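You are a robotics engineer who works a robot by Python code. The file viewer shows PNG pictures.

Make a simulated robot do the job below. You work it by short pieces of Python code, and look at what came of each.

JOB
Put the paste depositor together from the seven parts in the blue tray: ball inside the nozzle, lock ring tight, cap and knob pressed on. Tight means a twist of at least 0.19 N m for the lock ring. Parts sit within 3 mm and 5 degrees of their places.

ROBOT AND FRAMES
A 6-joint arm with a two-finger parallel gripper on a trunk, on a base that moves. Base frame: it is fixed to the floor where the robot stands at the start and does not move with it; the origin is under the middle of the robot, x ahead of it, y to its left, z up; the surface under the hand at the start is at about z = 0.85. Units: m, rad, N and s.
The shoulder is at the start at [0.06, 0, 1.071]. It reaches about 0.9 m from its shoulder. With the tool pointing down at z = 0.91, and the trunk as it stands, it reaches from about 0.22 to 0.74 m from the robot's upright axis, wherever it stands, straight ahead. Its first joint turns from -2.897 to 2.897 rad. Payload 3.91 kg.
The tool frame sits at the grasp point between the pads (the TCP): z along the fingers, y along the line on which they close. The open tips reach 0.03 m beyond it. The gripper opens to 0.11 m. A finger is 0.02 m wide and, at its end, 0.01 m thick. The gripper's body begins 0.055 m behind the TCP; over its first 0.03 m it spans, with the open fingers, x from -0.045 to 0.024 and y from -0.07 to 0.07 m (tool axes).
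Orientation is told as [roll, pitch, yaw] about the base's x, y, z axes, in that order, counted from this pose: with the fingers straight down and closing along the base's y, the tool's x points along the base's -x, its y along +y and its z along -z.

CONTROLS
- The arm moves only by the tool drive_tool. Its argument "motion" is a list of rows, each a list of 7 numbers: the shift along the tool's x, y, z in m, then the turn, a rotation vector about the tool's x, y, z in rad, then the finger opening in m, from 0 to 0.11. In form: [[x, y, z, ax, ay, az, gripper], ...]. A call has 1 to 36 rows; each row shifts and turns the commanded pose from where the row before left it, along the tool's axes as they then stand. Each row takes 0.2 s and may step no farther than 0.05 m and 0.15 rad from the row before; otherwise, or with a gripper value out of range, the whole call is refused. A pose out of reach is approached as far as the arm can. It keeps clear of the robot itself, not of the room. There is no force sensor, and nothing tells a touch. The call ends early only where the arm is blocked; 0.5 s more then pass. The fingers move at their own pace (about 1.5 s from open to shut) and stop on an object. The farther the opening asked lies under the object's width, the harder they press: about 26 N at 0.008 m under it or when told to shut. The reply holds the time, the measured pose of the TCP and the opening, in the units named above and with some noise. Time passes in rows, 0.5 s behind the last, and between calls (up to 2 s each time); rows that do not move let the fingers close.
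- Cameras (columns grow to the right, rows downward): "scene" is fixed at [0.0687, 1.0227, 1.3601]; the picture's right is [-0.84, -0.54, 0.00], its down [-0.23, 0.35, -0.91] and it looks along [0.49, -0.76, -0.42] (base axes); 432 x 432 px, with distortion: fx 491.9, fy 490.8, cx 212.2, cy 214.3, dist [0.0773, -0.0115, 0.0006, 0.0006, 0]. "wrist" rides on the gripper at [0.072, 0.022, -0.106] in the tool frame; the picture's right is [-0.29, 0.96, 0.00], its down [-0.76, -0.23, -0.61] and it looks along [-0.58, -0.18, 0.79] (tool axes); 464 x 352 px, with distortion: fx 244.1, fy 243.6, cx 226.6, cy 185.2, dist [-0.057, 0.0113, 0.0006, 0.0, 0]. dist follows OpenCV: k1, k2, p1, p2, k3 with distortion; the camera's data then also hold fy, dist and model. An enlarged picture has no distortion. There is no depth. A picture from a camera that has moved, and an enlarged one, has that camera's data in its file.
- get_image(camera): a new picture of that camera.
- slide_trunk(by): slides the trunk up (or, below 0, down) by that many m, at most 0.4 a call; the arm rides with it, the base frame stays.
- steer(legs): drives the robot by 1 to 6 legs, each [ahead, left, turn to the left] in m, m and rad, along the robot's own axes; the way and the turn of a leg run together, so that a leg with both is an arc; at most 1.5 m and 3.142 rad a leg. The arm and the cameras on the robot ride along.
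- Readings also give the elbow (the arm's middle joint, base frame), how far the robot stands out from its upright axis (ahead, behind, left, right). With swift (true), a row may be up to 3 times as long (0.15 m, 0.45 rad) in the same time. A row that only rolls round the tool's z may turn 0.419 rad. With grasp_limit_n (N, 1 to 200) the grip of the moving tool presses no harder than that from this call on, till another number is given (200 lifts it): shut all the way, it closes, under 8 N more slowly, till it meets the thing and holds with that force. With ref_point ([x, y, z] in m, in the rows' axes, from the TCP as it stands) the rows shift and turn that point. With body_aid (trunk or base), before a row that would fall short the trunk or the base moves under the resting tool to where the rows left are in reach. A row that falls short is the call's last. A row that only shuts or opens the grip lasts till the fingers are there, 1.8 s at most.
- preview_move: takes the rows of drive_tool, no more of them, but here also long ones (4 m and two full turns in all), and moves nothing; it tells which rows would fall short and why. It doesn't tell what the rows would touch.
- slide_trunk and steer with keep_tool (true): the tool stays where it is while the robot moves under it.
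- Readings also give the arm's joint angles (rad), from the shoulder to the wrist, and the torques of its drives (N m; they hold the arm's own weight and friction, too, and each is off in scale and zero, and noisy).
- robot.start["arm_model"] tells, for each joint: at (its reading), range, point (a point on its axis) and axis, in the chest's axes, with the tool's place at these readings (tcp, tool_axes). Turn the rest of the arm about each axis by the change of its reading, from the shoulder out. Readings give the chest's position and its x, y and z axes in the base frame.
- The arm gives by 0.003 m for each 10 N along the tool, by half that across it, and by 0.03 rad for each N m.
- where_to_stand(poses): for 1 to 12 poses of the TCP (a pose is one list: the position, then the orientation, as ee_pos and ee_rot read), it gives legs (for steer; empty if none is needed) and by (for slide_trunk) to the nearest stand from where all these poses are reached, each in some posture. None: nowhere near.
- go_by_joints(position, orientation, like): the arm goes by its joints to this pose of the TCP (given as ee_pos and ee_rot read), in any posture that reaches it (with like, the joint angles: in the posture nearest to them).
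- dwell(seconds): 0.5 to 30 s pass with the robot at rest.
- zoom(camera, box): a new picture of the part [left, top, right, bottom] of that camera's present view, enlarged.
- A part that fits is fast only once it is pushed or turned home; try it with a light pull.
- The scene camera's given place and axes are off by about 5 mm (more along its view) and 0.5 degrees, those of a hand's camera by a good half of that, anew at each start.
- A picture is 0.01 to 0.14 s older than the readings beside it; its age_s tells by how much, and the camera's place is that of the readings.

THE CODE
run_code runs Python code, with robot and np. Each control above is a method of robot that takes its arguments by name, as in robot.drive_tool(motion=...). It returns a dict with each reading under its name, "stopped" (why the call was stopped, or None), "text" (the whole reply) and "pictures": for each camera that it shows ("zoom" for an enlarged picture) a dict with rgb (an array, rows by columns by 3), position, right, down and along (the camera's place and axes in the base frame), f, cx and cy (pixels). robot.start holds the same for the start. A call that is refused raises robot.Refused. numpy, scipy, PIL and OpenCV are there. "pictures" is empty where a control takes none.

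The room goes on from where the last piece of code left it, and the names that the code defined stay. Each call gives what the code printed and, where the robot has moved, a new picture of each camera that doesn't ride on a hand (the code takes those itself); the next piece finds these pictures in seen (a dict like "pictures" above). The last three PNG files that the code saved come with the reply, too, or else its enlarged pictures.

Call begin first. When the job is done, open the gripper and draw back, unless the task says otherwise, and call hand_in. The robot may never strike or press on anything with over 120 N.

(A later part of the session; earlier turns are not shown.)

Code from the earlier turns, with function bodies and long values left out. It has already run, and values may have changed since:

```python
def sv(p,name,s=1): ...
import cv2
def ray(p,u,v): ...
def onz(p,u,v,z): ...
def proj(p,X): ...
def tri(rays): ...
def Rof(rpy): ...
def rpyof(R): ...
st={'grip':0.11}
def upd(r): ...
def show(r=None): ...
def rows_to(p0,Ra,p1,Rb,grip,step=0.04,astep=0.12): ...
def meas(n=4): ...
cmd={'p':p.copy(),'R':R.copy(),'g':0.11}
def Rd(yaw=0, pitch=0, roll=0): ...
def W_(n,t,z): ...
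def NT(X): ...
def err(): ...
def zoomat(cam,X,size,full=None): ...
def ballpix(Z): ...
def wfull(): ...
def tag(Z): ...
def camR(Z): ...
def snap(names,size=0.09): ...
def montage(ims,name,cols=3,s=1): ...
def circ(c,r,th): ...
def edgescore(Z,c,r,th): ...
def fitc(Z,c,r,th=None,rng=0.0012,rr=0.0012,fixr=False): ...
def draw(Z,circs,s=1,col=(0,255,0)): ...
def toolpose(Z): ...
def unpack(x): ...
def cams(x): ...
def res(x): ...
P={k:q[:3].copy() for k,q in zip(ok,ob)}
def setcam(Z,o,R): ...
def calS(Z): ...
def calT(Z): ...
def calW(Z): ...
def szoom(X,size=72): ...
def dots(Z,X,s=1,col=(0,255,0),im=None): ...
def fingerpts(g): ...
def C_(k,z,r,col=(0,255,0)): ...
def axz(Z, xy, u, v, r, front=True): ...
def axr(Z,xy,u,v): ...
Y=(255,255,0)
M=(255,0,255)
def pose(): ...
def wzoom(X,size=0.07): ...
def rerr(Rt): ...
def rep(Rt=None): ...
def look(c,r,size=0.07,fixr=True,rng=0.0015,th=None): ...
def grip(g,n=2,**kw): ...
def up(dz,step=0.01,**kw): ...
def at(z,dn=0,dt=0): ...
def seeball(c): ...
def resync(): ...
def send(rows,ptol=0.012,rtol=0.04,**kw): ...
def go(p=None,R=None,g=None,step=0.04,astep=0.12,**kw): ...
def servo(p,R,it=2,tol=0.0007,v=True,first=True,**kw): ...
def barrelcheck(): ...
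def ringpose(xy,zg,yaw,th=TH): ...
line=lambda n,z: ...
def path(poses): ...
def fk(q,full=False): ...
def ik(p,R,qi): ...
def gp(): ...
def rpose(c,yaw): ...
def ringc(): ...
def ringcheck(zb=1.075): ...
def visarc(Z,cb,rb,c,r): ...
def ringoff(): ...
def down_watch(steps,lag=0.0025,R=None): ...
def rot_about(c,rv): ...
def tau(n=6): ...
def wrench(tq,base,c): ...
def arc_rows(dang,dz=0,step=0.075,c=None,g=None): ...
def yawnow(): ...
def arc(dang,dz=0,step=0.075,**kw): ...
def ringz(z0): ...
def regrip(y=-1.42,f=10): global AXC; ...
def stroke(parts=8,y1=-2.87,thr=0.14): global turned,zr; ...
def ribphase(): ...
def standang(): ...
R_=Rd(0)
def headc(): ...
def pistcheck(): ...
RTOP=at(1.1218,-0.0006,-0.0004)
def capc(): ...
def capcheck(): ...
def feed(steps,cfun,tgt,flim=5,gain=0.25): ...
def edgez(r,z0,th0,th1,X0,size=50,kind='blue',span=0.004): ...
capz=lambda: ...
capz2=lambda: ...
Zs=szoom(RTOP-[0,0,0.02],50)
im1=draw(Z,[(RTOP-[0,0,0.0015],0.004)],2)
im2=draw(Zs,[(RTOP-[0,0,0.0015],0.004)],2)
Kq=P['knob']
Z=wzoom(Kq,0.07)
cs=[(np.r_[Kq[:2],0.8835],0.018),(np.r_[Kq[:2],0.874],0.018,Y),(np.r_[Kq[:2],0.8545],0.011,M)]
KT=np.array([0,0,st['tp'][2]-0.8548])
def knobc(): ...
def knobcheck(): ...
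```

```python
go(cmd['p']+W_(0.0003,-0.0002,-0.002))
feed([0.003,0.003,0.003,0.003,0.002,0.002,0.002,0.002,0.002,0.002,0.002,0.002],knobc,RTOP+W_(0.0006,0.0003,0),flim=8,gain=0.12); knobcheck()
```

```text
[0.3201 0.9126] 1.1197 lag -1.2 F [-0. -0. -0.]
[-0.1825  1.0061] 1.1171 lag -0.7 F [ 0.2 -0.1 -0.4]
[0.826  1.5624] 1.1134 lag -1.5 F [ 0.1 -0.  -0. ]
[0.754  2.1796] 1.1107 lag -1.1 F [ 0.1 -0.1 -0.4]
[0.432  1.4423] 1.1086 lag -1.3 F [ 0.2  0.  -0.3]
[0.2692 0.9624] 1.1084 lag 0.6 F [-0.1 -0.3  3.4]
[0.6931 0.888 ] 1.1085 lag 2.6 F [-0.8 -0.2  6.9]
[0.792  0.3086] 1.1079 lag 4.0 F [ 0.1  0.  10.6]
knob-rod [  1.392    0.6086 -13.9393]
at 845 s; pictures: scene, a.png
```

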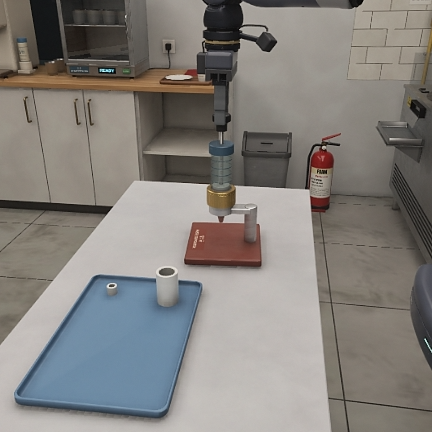

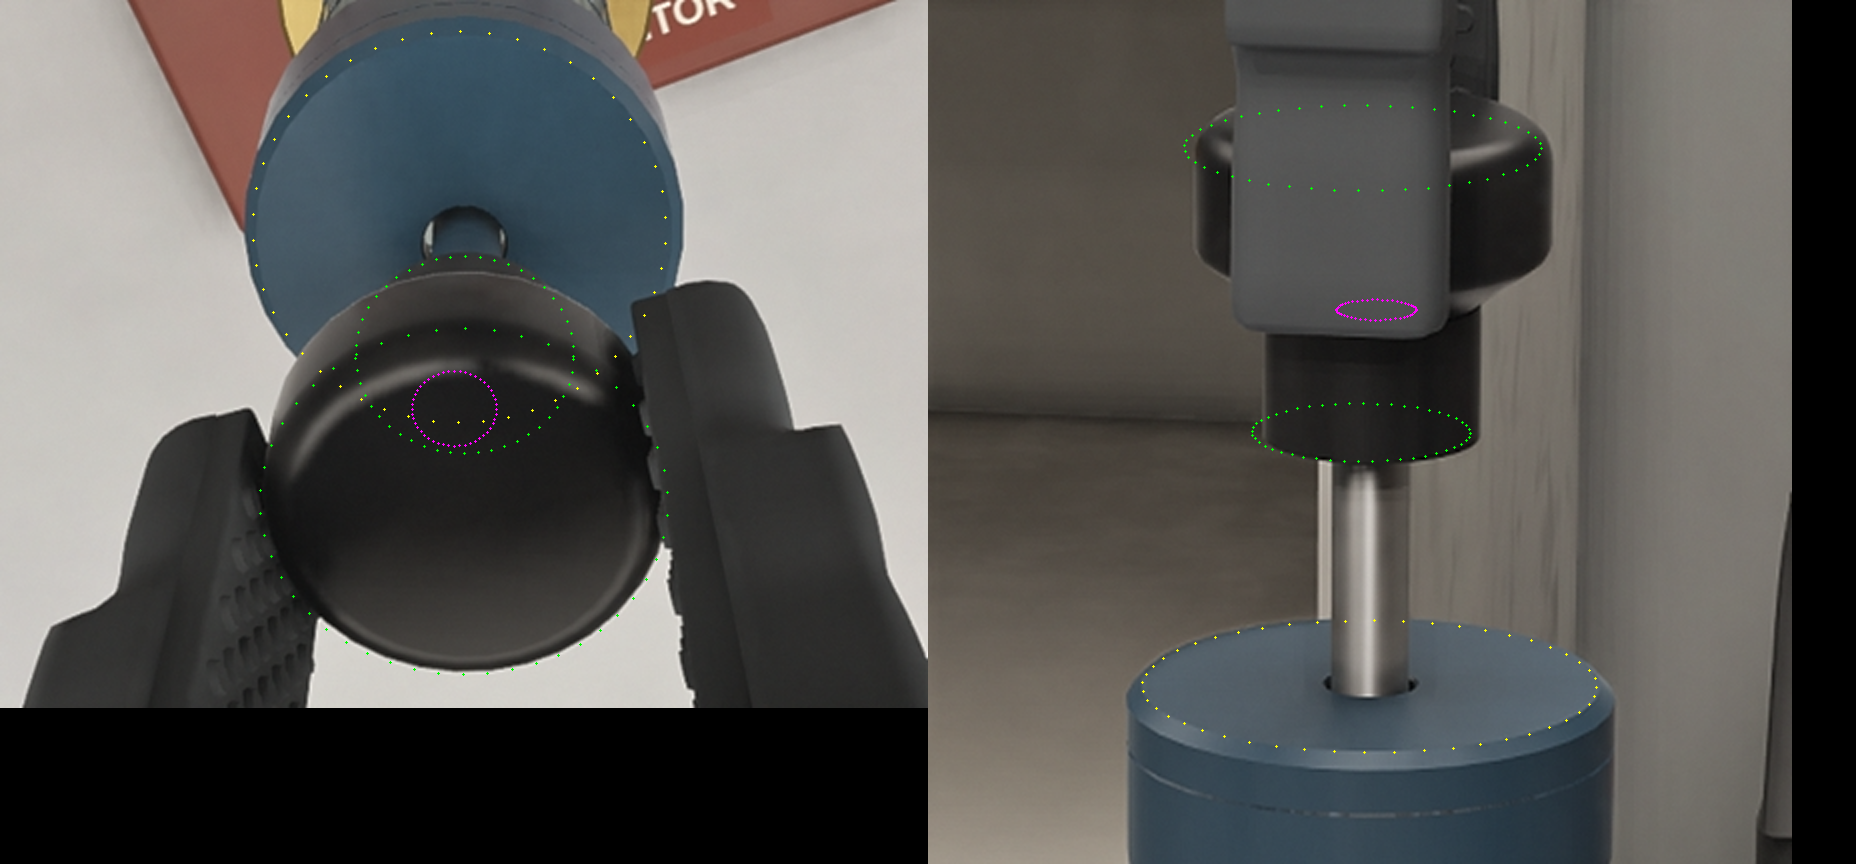

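```python
knobz=lambda: edgez(0.0108,1.108,-0.9,-0.45,at(1.11))
print('loaded',knobz()); up(0.0055,0.002); print('unloaded',knobz()); grip(0.05,3); up(0.024,0.006); print('free',knobz())
grip(0.004,6); pose(); rep(R_); base=tau(4)
go(cmd['p']+(at(1.173,-0.0005,-0.0002)-st['tp'])*[0.6,0.6,1],step=0.003); pose(); rep(R_)
for d in (0.003,)*7:
    go(cmd['p']+[0,0,-d],step=0.0015,ptol=0.03); pose(); tq=tau(2); F=wrench(tq,base,st['tp']-[0,0,0.03])[0]
    print(NT(st['tp']),'lag',round((st['tp'][2]-cmd['p'][2])*1000,1),'F',F.round(1),'knob bottom',round(knobz(),5))
    if F[2]>25: break
sv(st['Zs'],'a.png',2)
```

```text
loaded 1.1074000000000002
unloaded 1.1076000000000001
free 1.1075000000000002
tool [ 0.5965 -0.0243  1.1776] -cmd mm [ 1.2404  2.104  -1.2846] rot mrad [ 1.0604 -5.7402  6.7669] gap 0.0038 tau [-0.24, -14.92, -0.55, -8.32, 0.05, 0.06, 0.22]
tool [ 0.5956 -0.0242  1.1729] -cmd mm [ 0.9101  2.2752 -1.3447] rot mrad [-0.1623 -5.5896  5.5519] gap 0.0038 tau [0.06, -15.37, -0.46, -8.64, 0.03, 0.09, 0.26]
[ 0.5956 -0.0246  1.1707] lag -0.6 F [ 0.   0.3 -0. ] knob bottom 1.1075
[ 0.5946 -0.0247  1.1692] lag 0.9 F [-0.7 -0.3  4.7] knob bottom 1.10745
[ 0.5944 -0.0248  1.1692] lag 3.9 F [-0.5 -0.4  9.9] knob bottom 1.1075
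[ 0.5944 -0.0248  1.1692] lag 6.9 F [-1.1 -0.2 15.8] knob bottom 1.1075
[ 0.5936 -0.024   1.1695] lag 10.2 F [-0.1  0.9 20.8] knob bottom 1.1078
[ 0.5942 -0.0244  1.1691] lag 12.8 F [-0.4 -0.3 26.5] knob bottom 1.1076
at 867 s; pictures: scene, a.png
```

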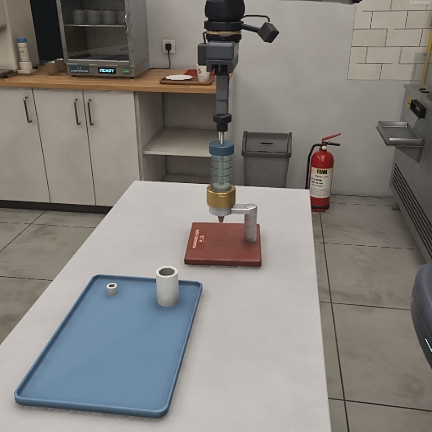

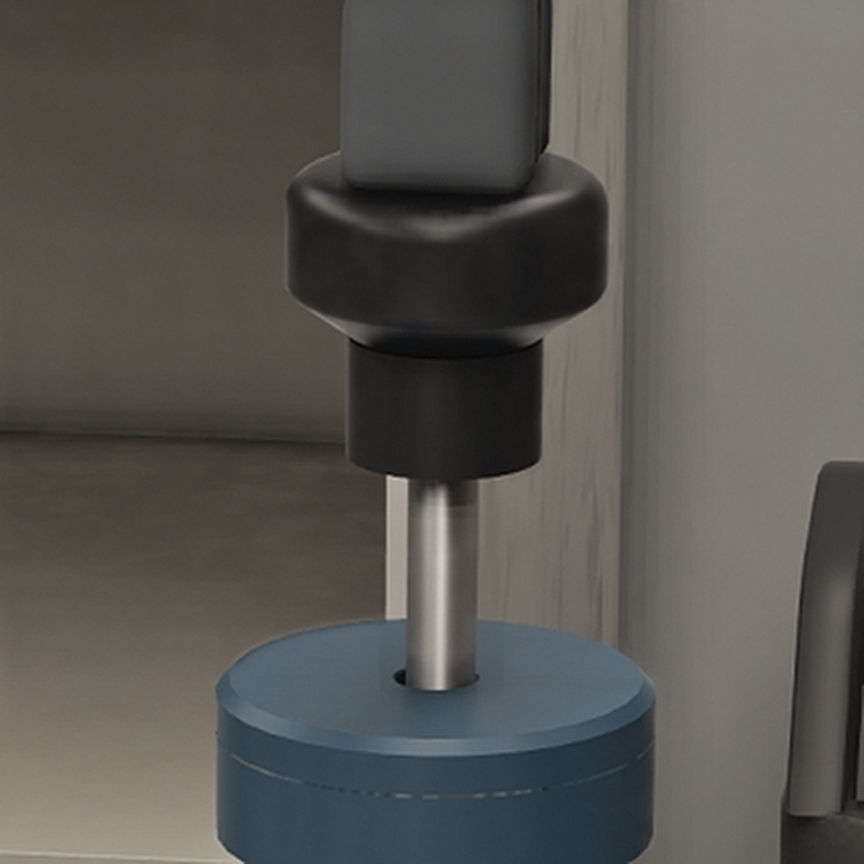

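```python
go(cmd['p']+[0,0,0.02],step=0.004,ptol=0.03); grip(0.05,4); pose(); rep(R_)
go(cmd['p']+(at(1.153,-0.0007,-0.0004)-st['tp'])*[0.7,0.7,1],step=0.005); pose(); rep(R_); base=tau(4)
b0=szoom(at(1.055),110)['rgb']
print(grip(0.041,1),grip(0,6,grasp_limit_n=15),knobz())
up(0.008,0.002); pose(); print('lag',round((st['tp'][2]-cmd['p'][2])*1000,1),wrench(tau(3),base,st['tp'])[0].round(1))
b1=szoom(at(1.055),110)['rgb']
up(-0.008,0.002); up(-0.003,0.001); pose(); print('lag',round((st['tp'][2]-cmd['p'][2])*1000,1),wrench(tau(3),base,st['tp'])[0].round(1),knobz())
b2=szoom(at(1.055),110)['rgb']
montage([b[:,130:300] for b in(b0,b1,b2)],'a.png',3,2.5)
```

```text
tool [ 0.5948 -0.0258  1.1742] -cmd mm [ 0.1003  0.7628 -2.081 ] rot mrad [-0.5602 -3.0725  5.8932] gap 0.0501 tau [0.22, -15.29, -0.46, -8.41, -0.01, 0.08, 0.19]
tool [ 0.5967 -0.0233  1.154 ] -cmd mm [ 1.6269  2.4612 -1.0544] rot mrad [-0.3846 -3.7627  6.5955] gap 0.0501 tau [-0.07, -15.18, -0.46, -8.19, 0.04, 0.05, 0.18]
0.0413 0.0344 1.10755
lag -0.8 [-0. -0. -1.]
lag 1.5 [-0.7 -0.1  4.4] 1.10725
at 884 s; pictures: scene, a.png
```

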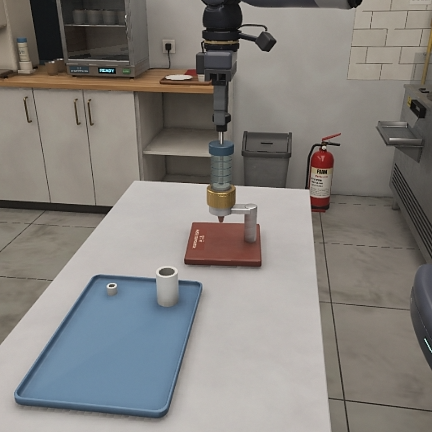

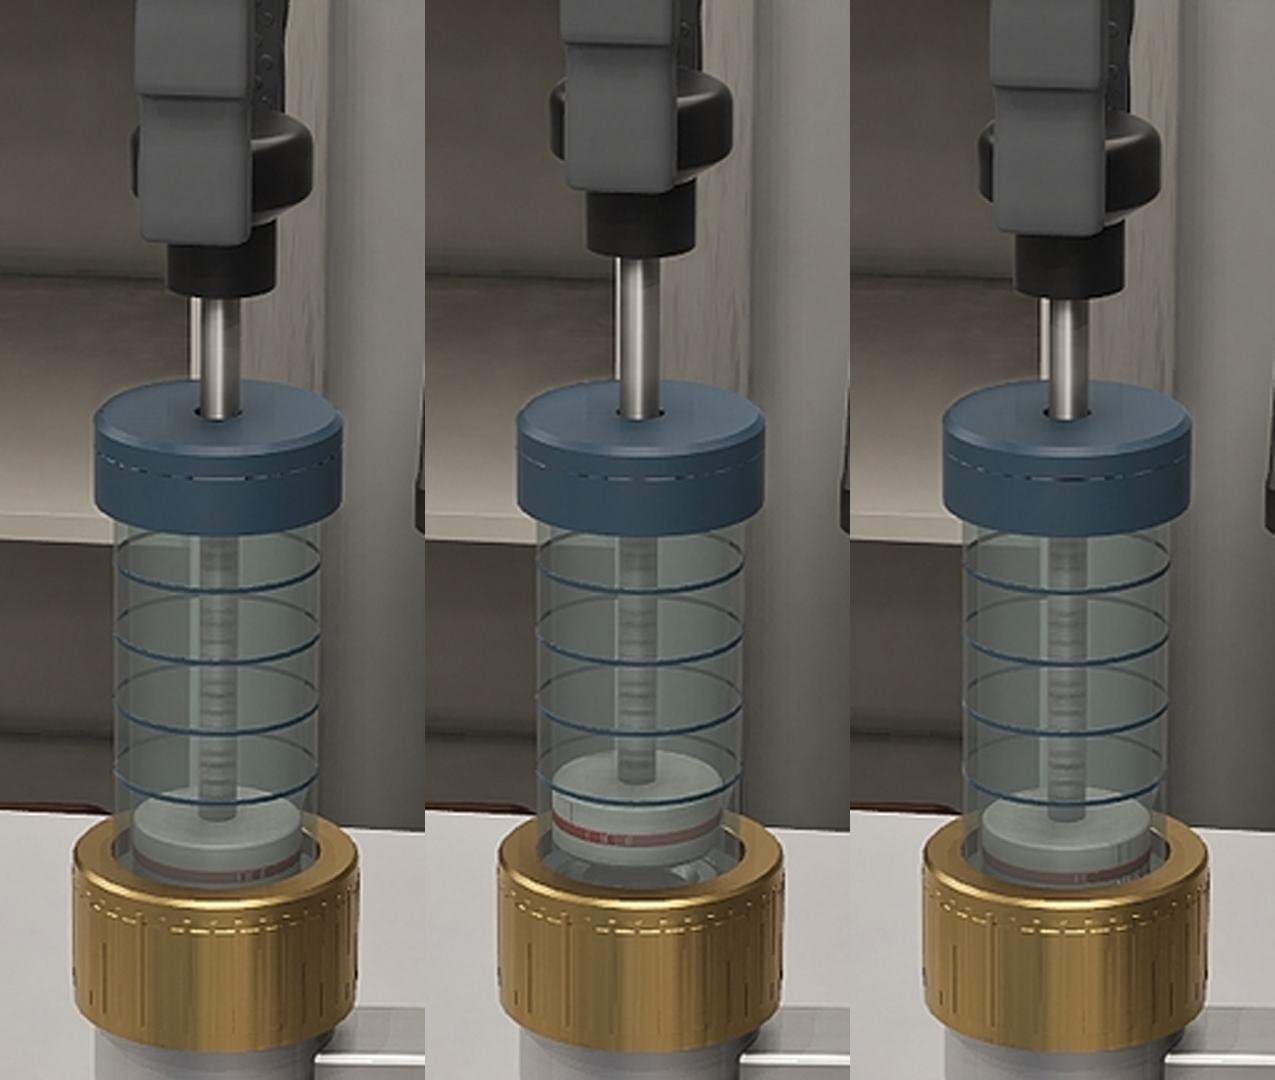

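```python
up(0.002,0.002); grip(0.042,3); grip(0.11,3,grasp_limit_n=200); up(0.06,0.015)
go(W_(0.47,0.08,1.23),step=0.03); robot.dwell(seconds=3); pose(); rep()
print('ring top',ringz(0.9878),'rib phase',ribphase(),'cap bottom',capz(),'knob bottom',knobz())
A=szoom(at(1.0),175); Bz=szoom(W_(0.70,0.29,0.87),200)
cs=[(at(0.9356),0.0256),(at(1.0634,-0.0004),0.0248),(at(1.1075,-0.0005),0.0108)]
montage([draw(A,cs,2),cv2.resize(Bz['rgb'],None,fx=2,fy=2),cv2.resize(st['F']['rgb'],None,fx=1.8,fy=1.8)],'a.png',2)
```

```text
tool [0.4706 0.0811 1.2306] -cmd mm [0.6443 1.0948 0.6423] rot mrad [-0.6893  0.0719  5.549 ] gap 0.1096 tau [-0.13, -7.38, -0.43, -8.34, 0.06, 0.07, 0.18]
ring top 0.98785 rib phase (np.float64(0.0842650463649085), np.int64(23)) cap bottom 1.06335 knob bottom 1.10735
at 893 s; pictures: scene, a.png
```

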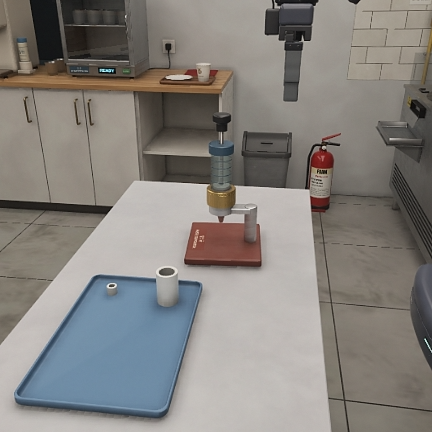

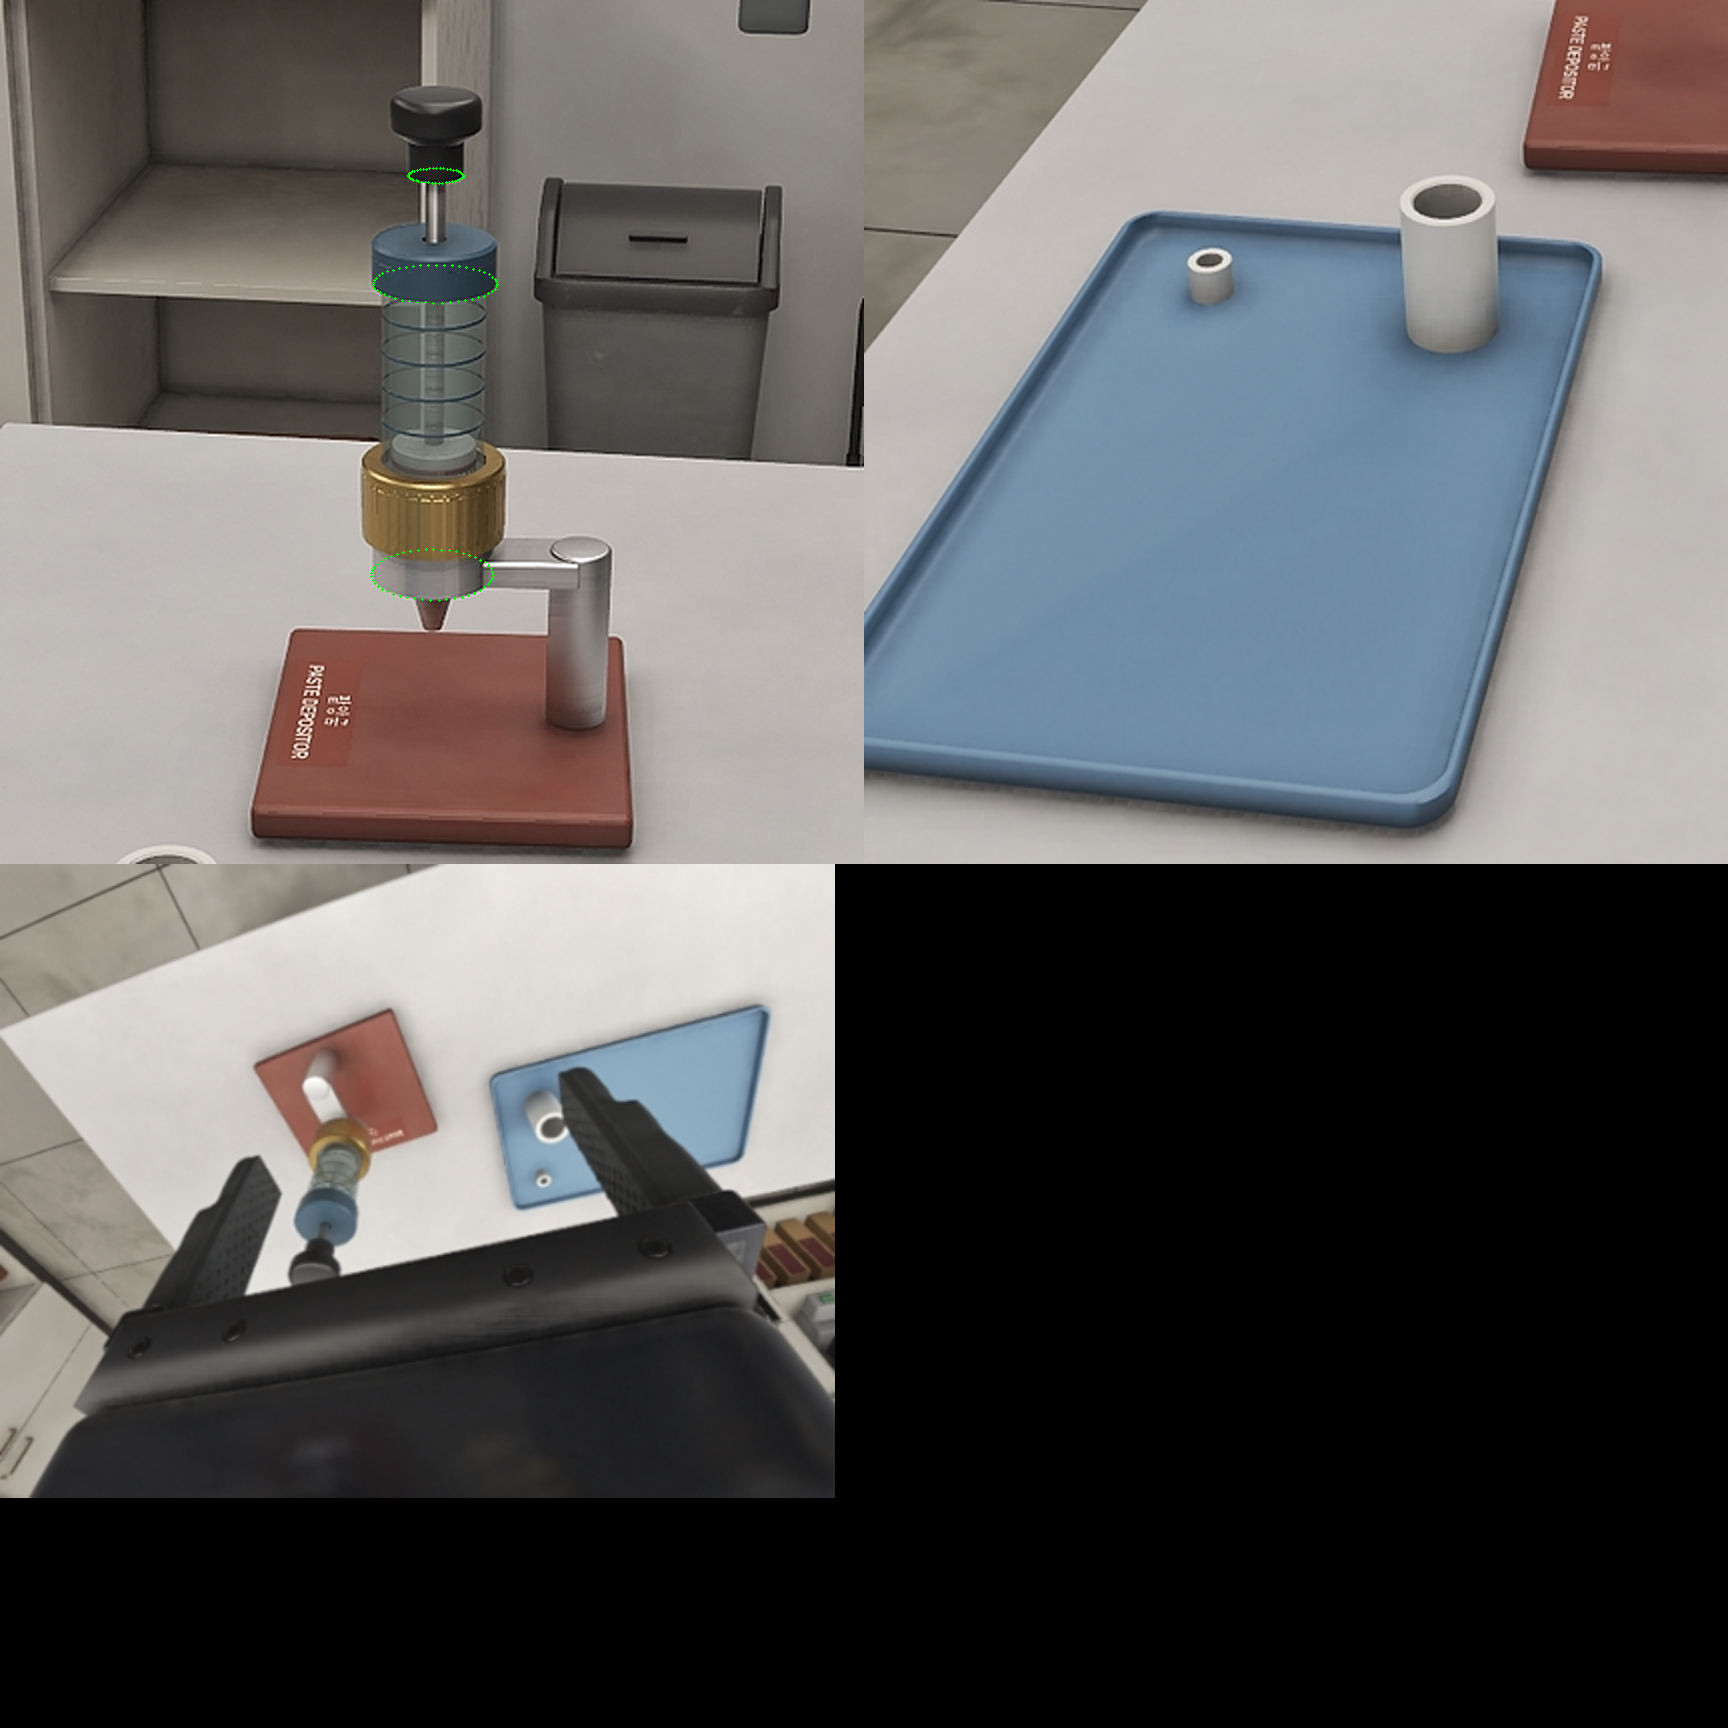

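Request:
hand_in()

```text
Handed in.
```

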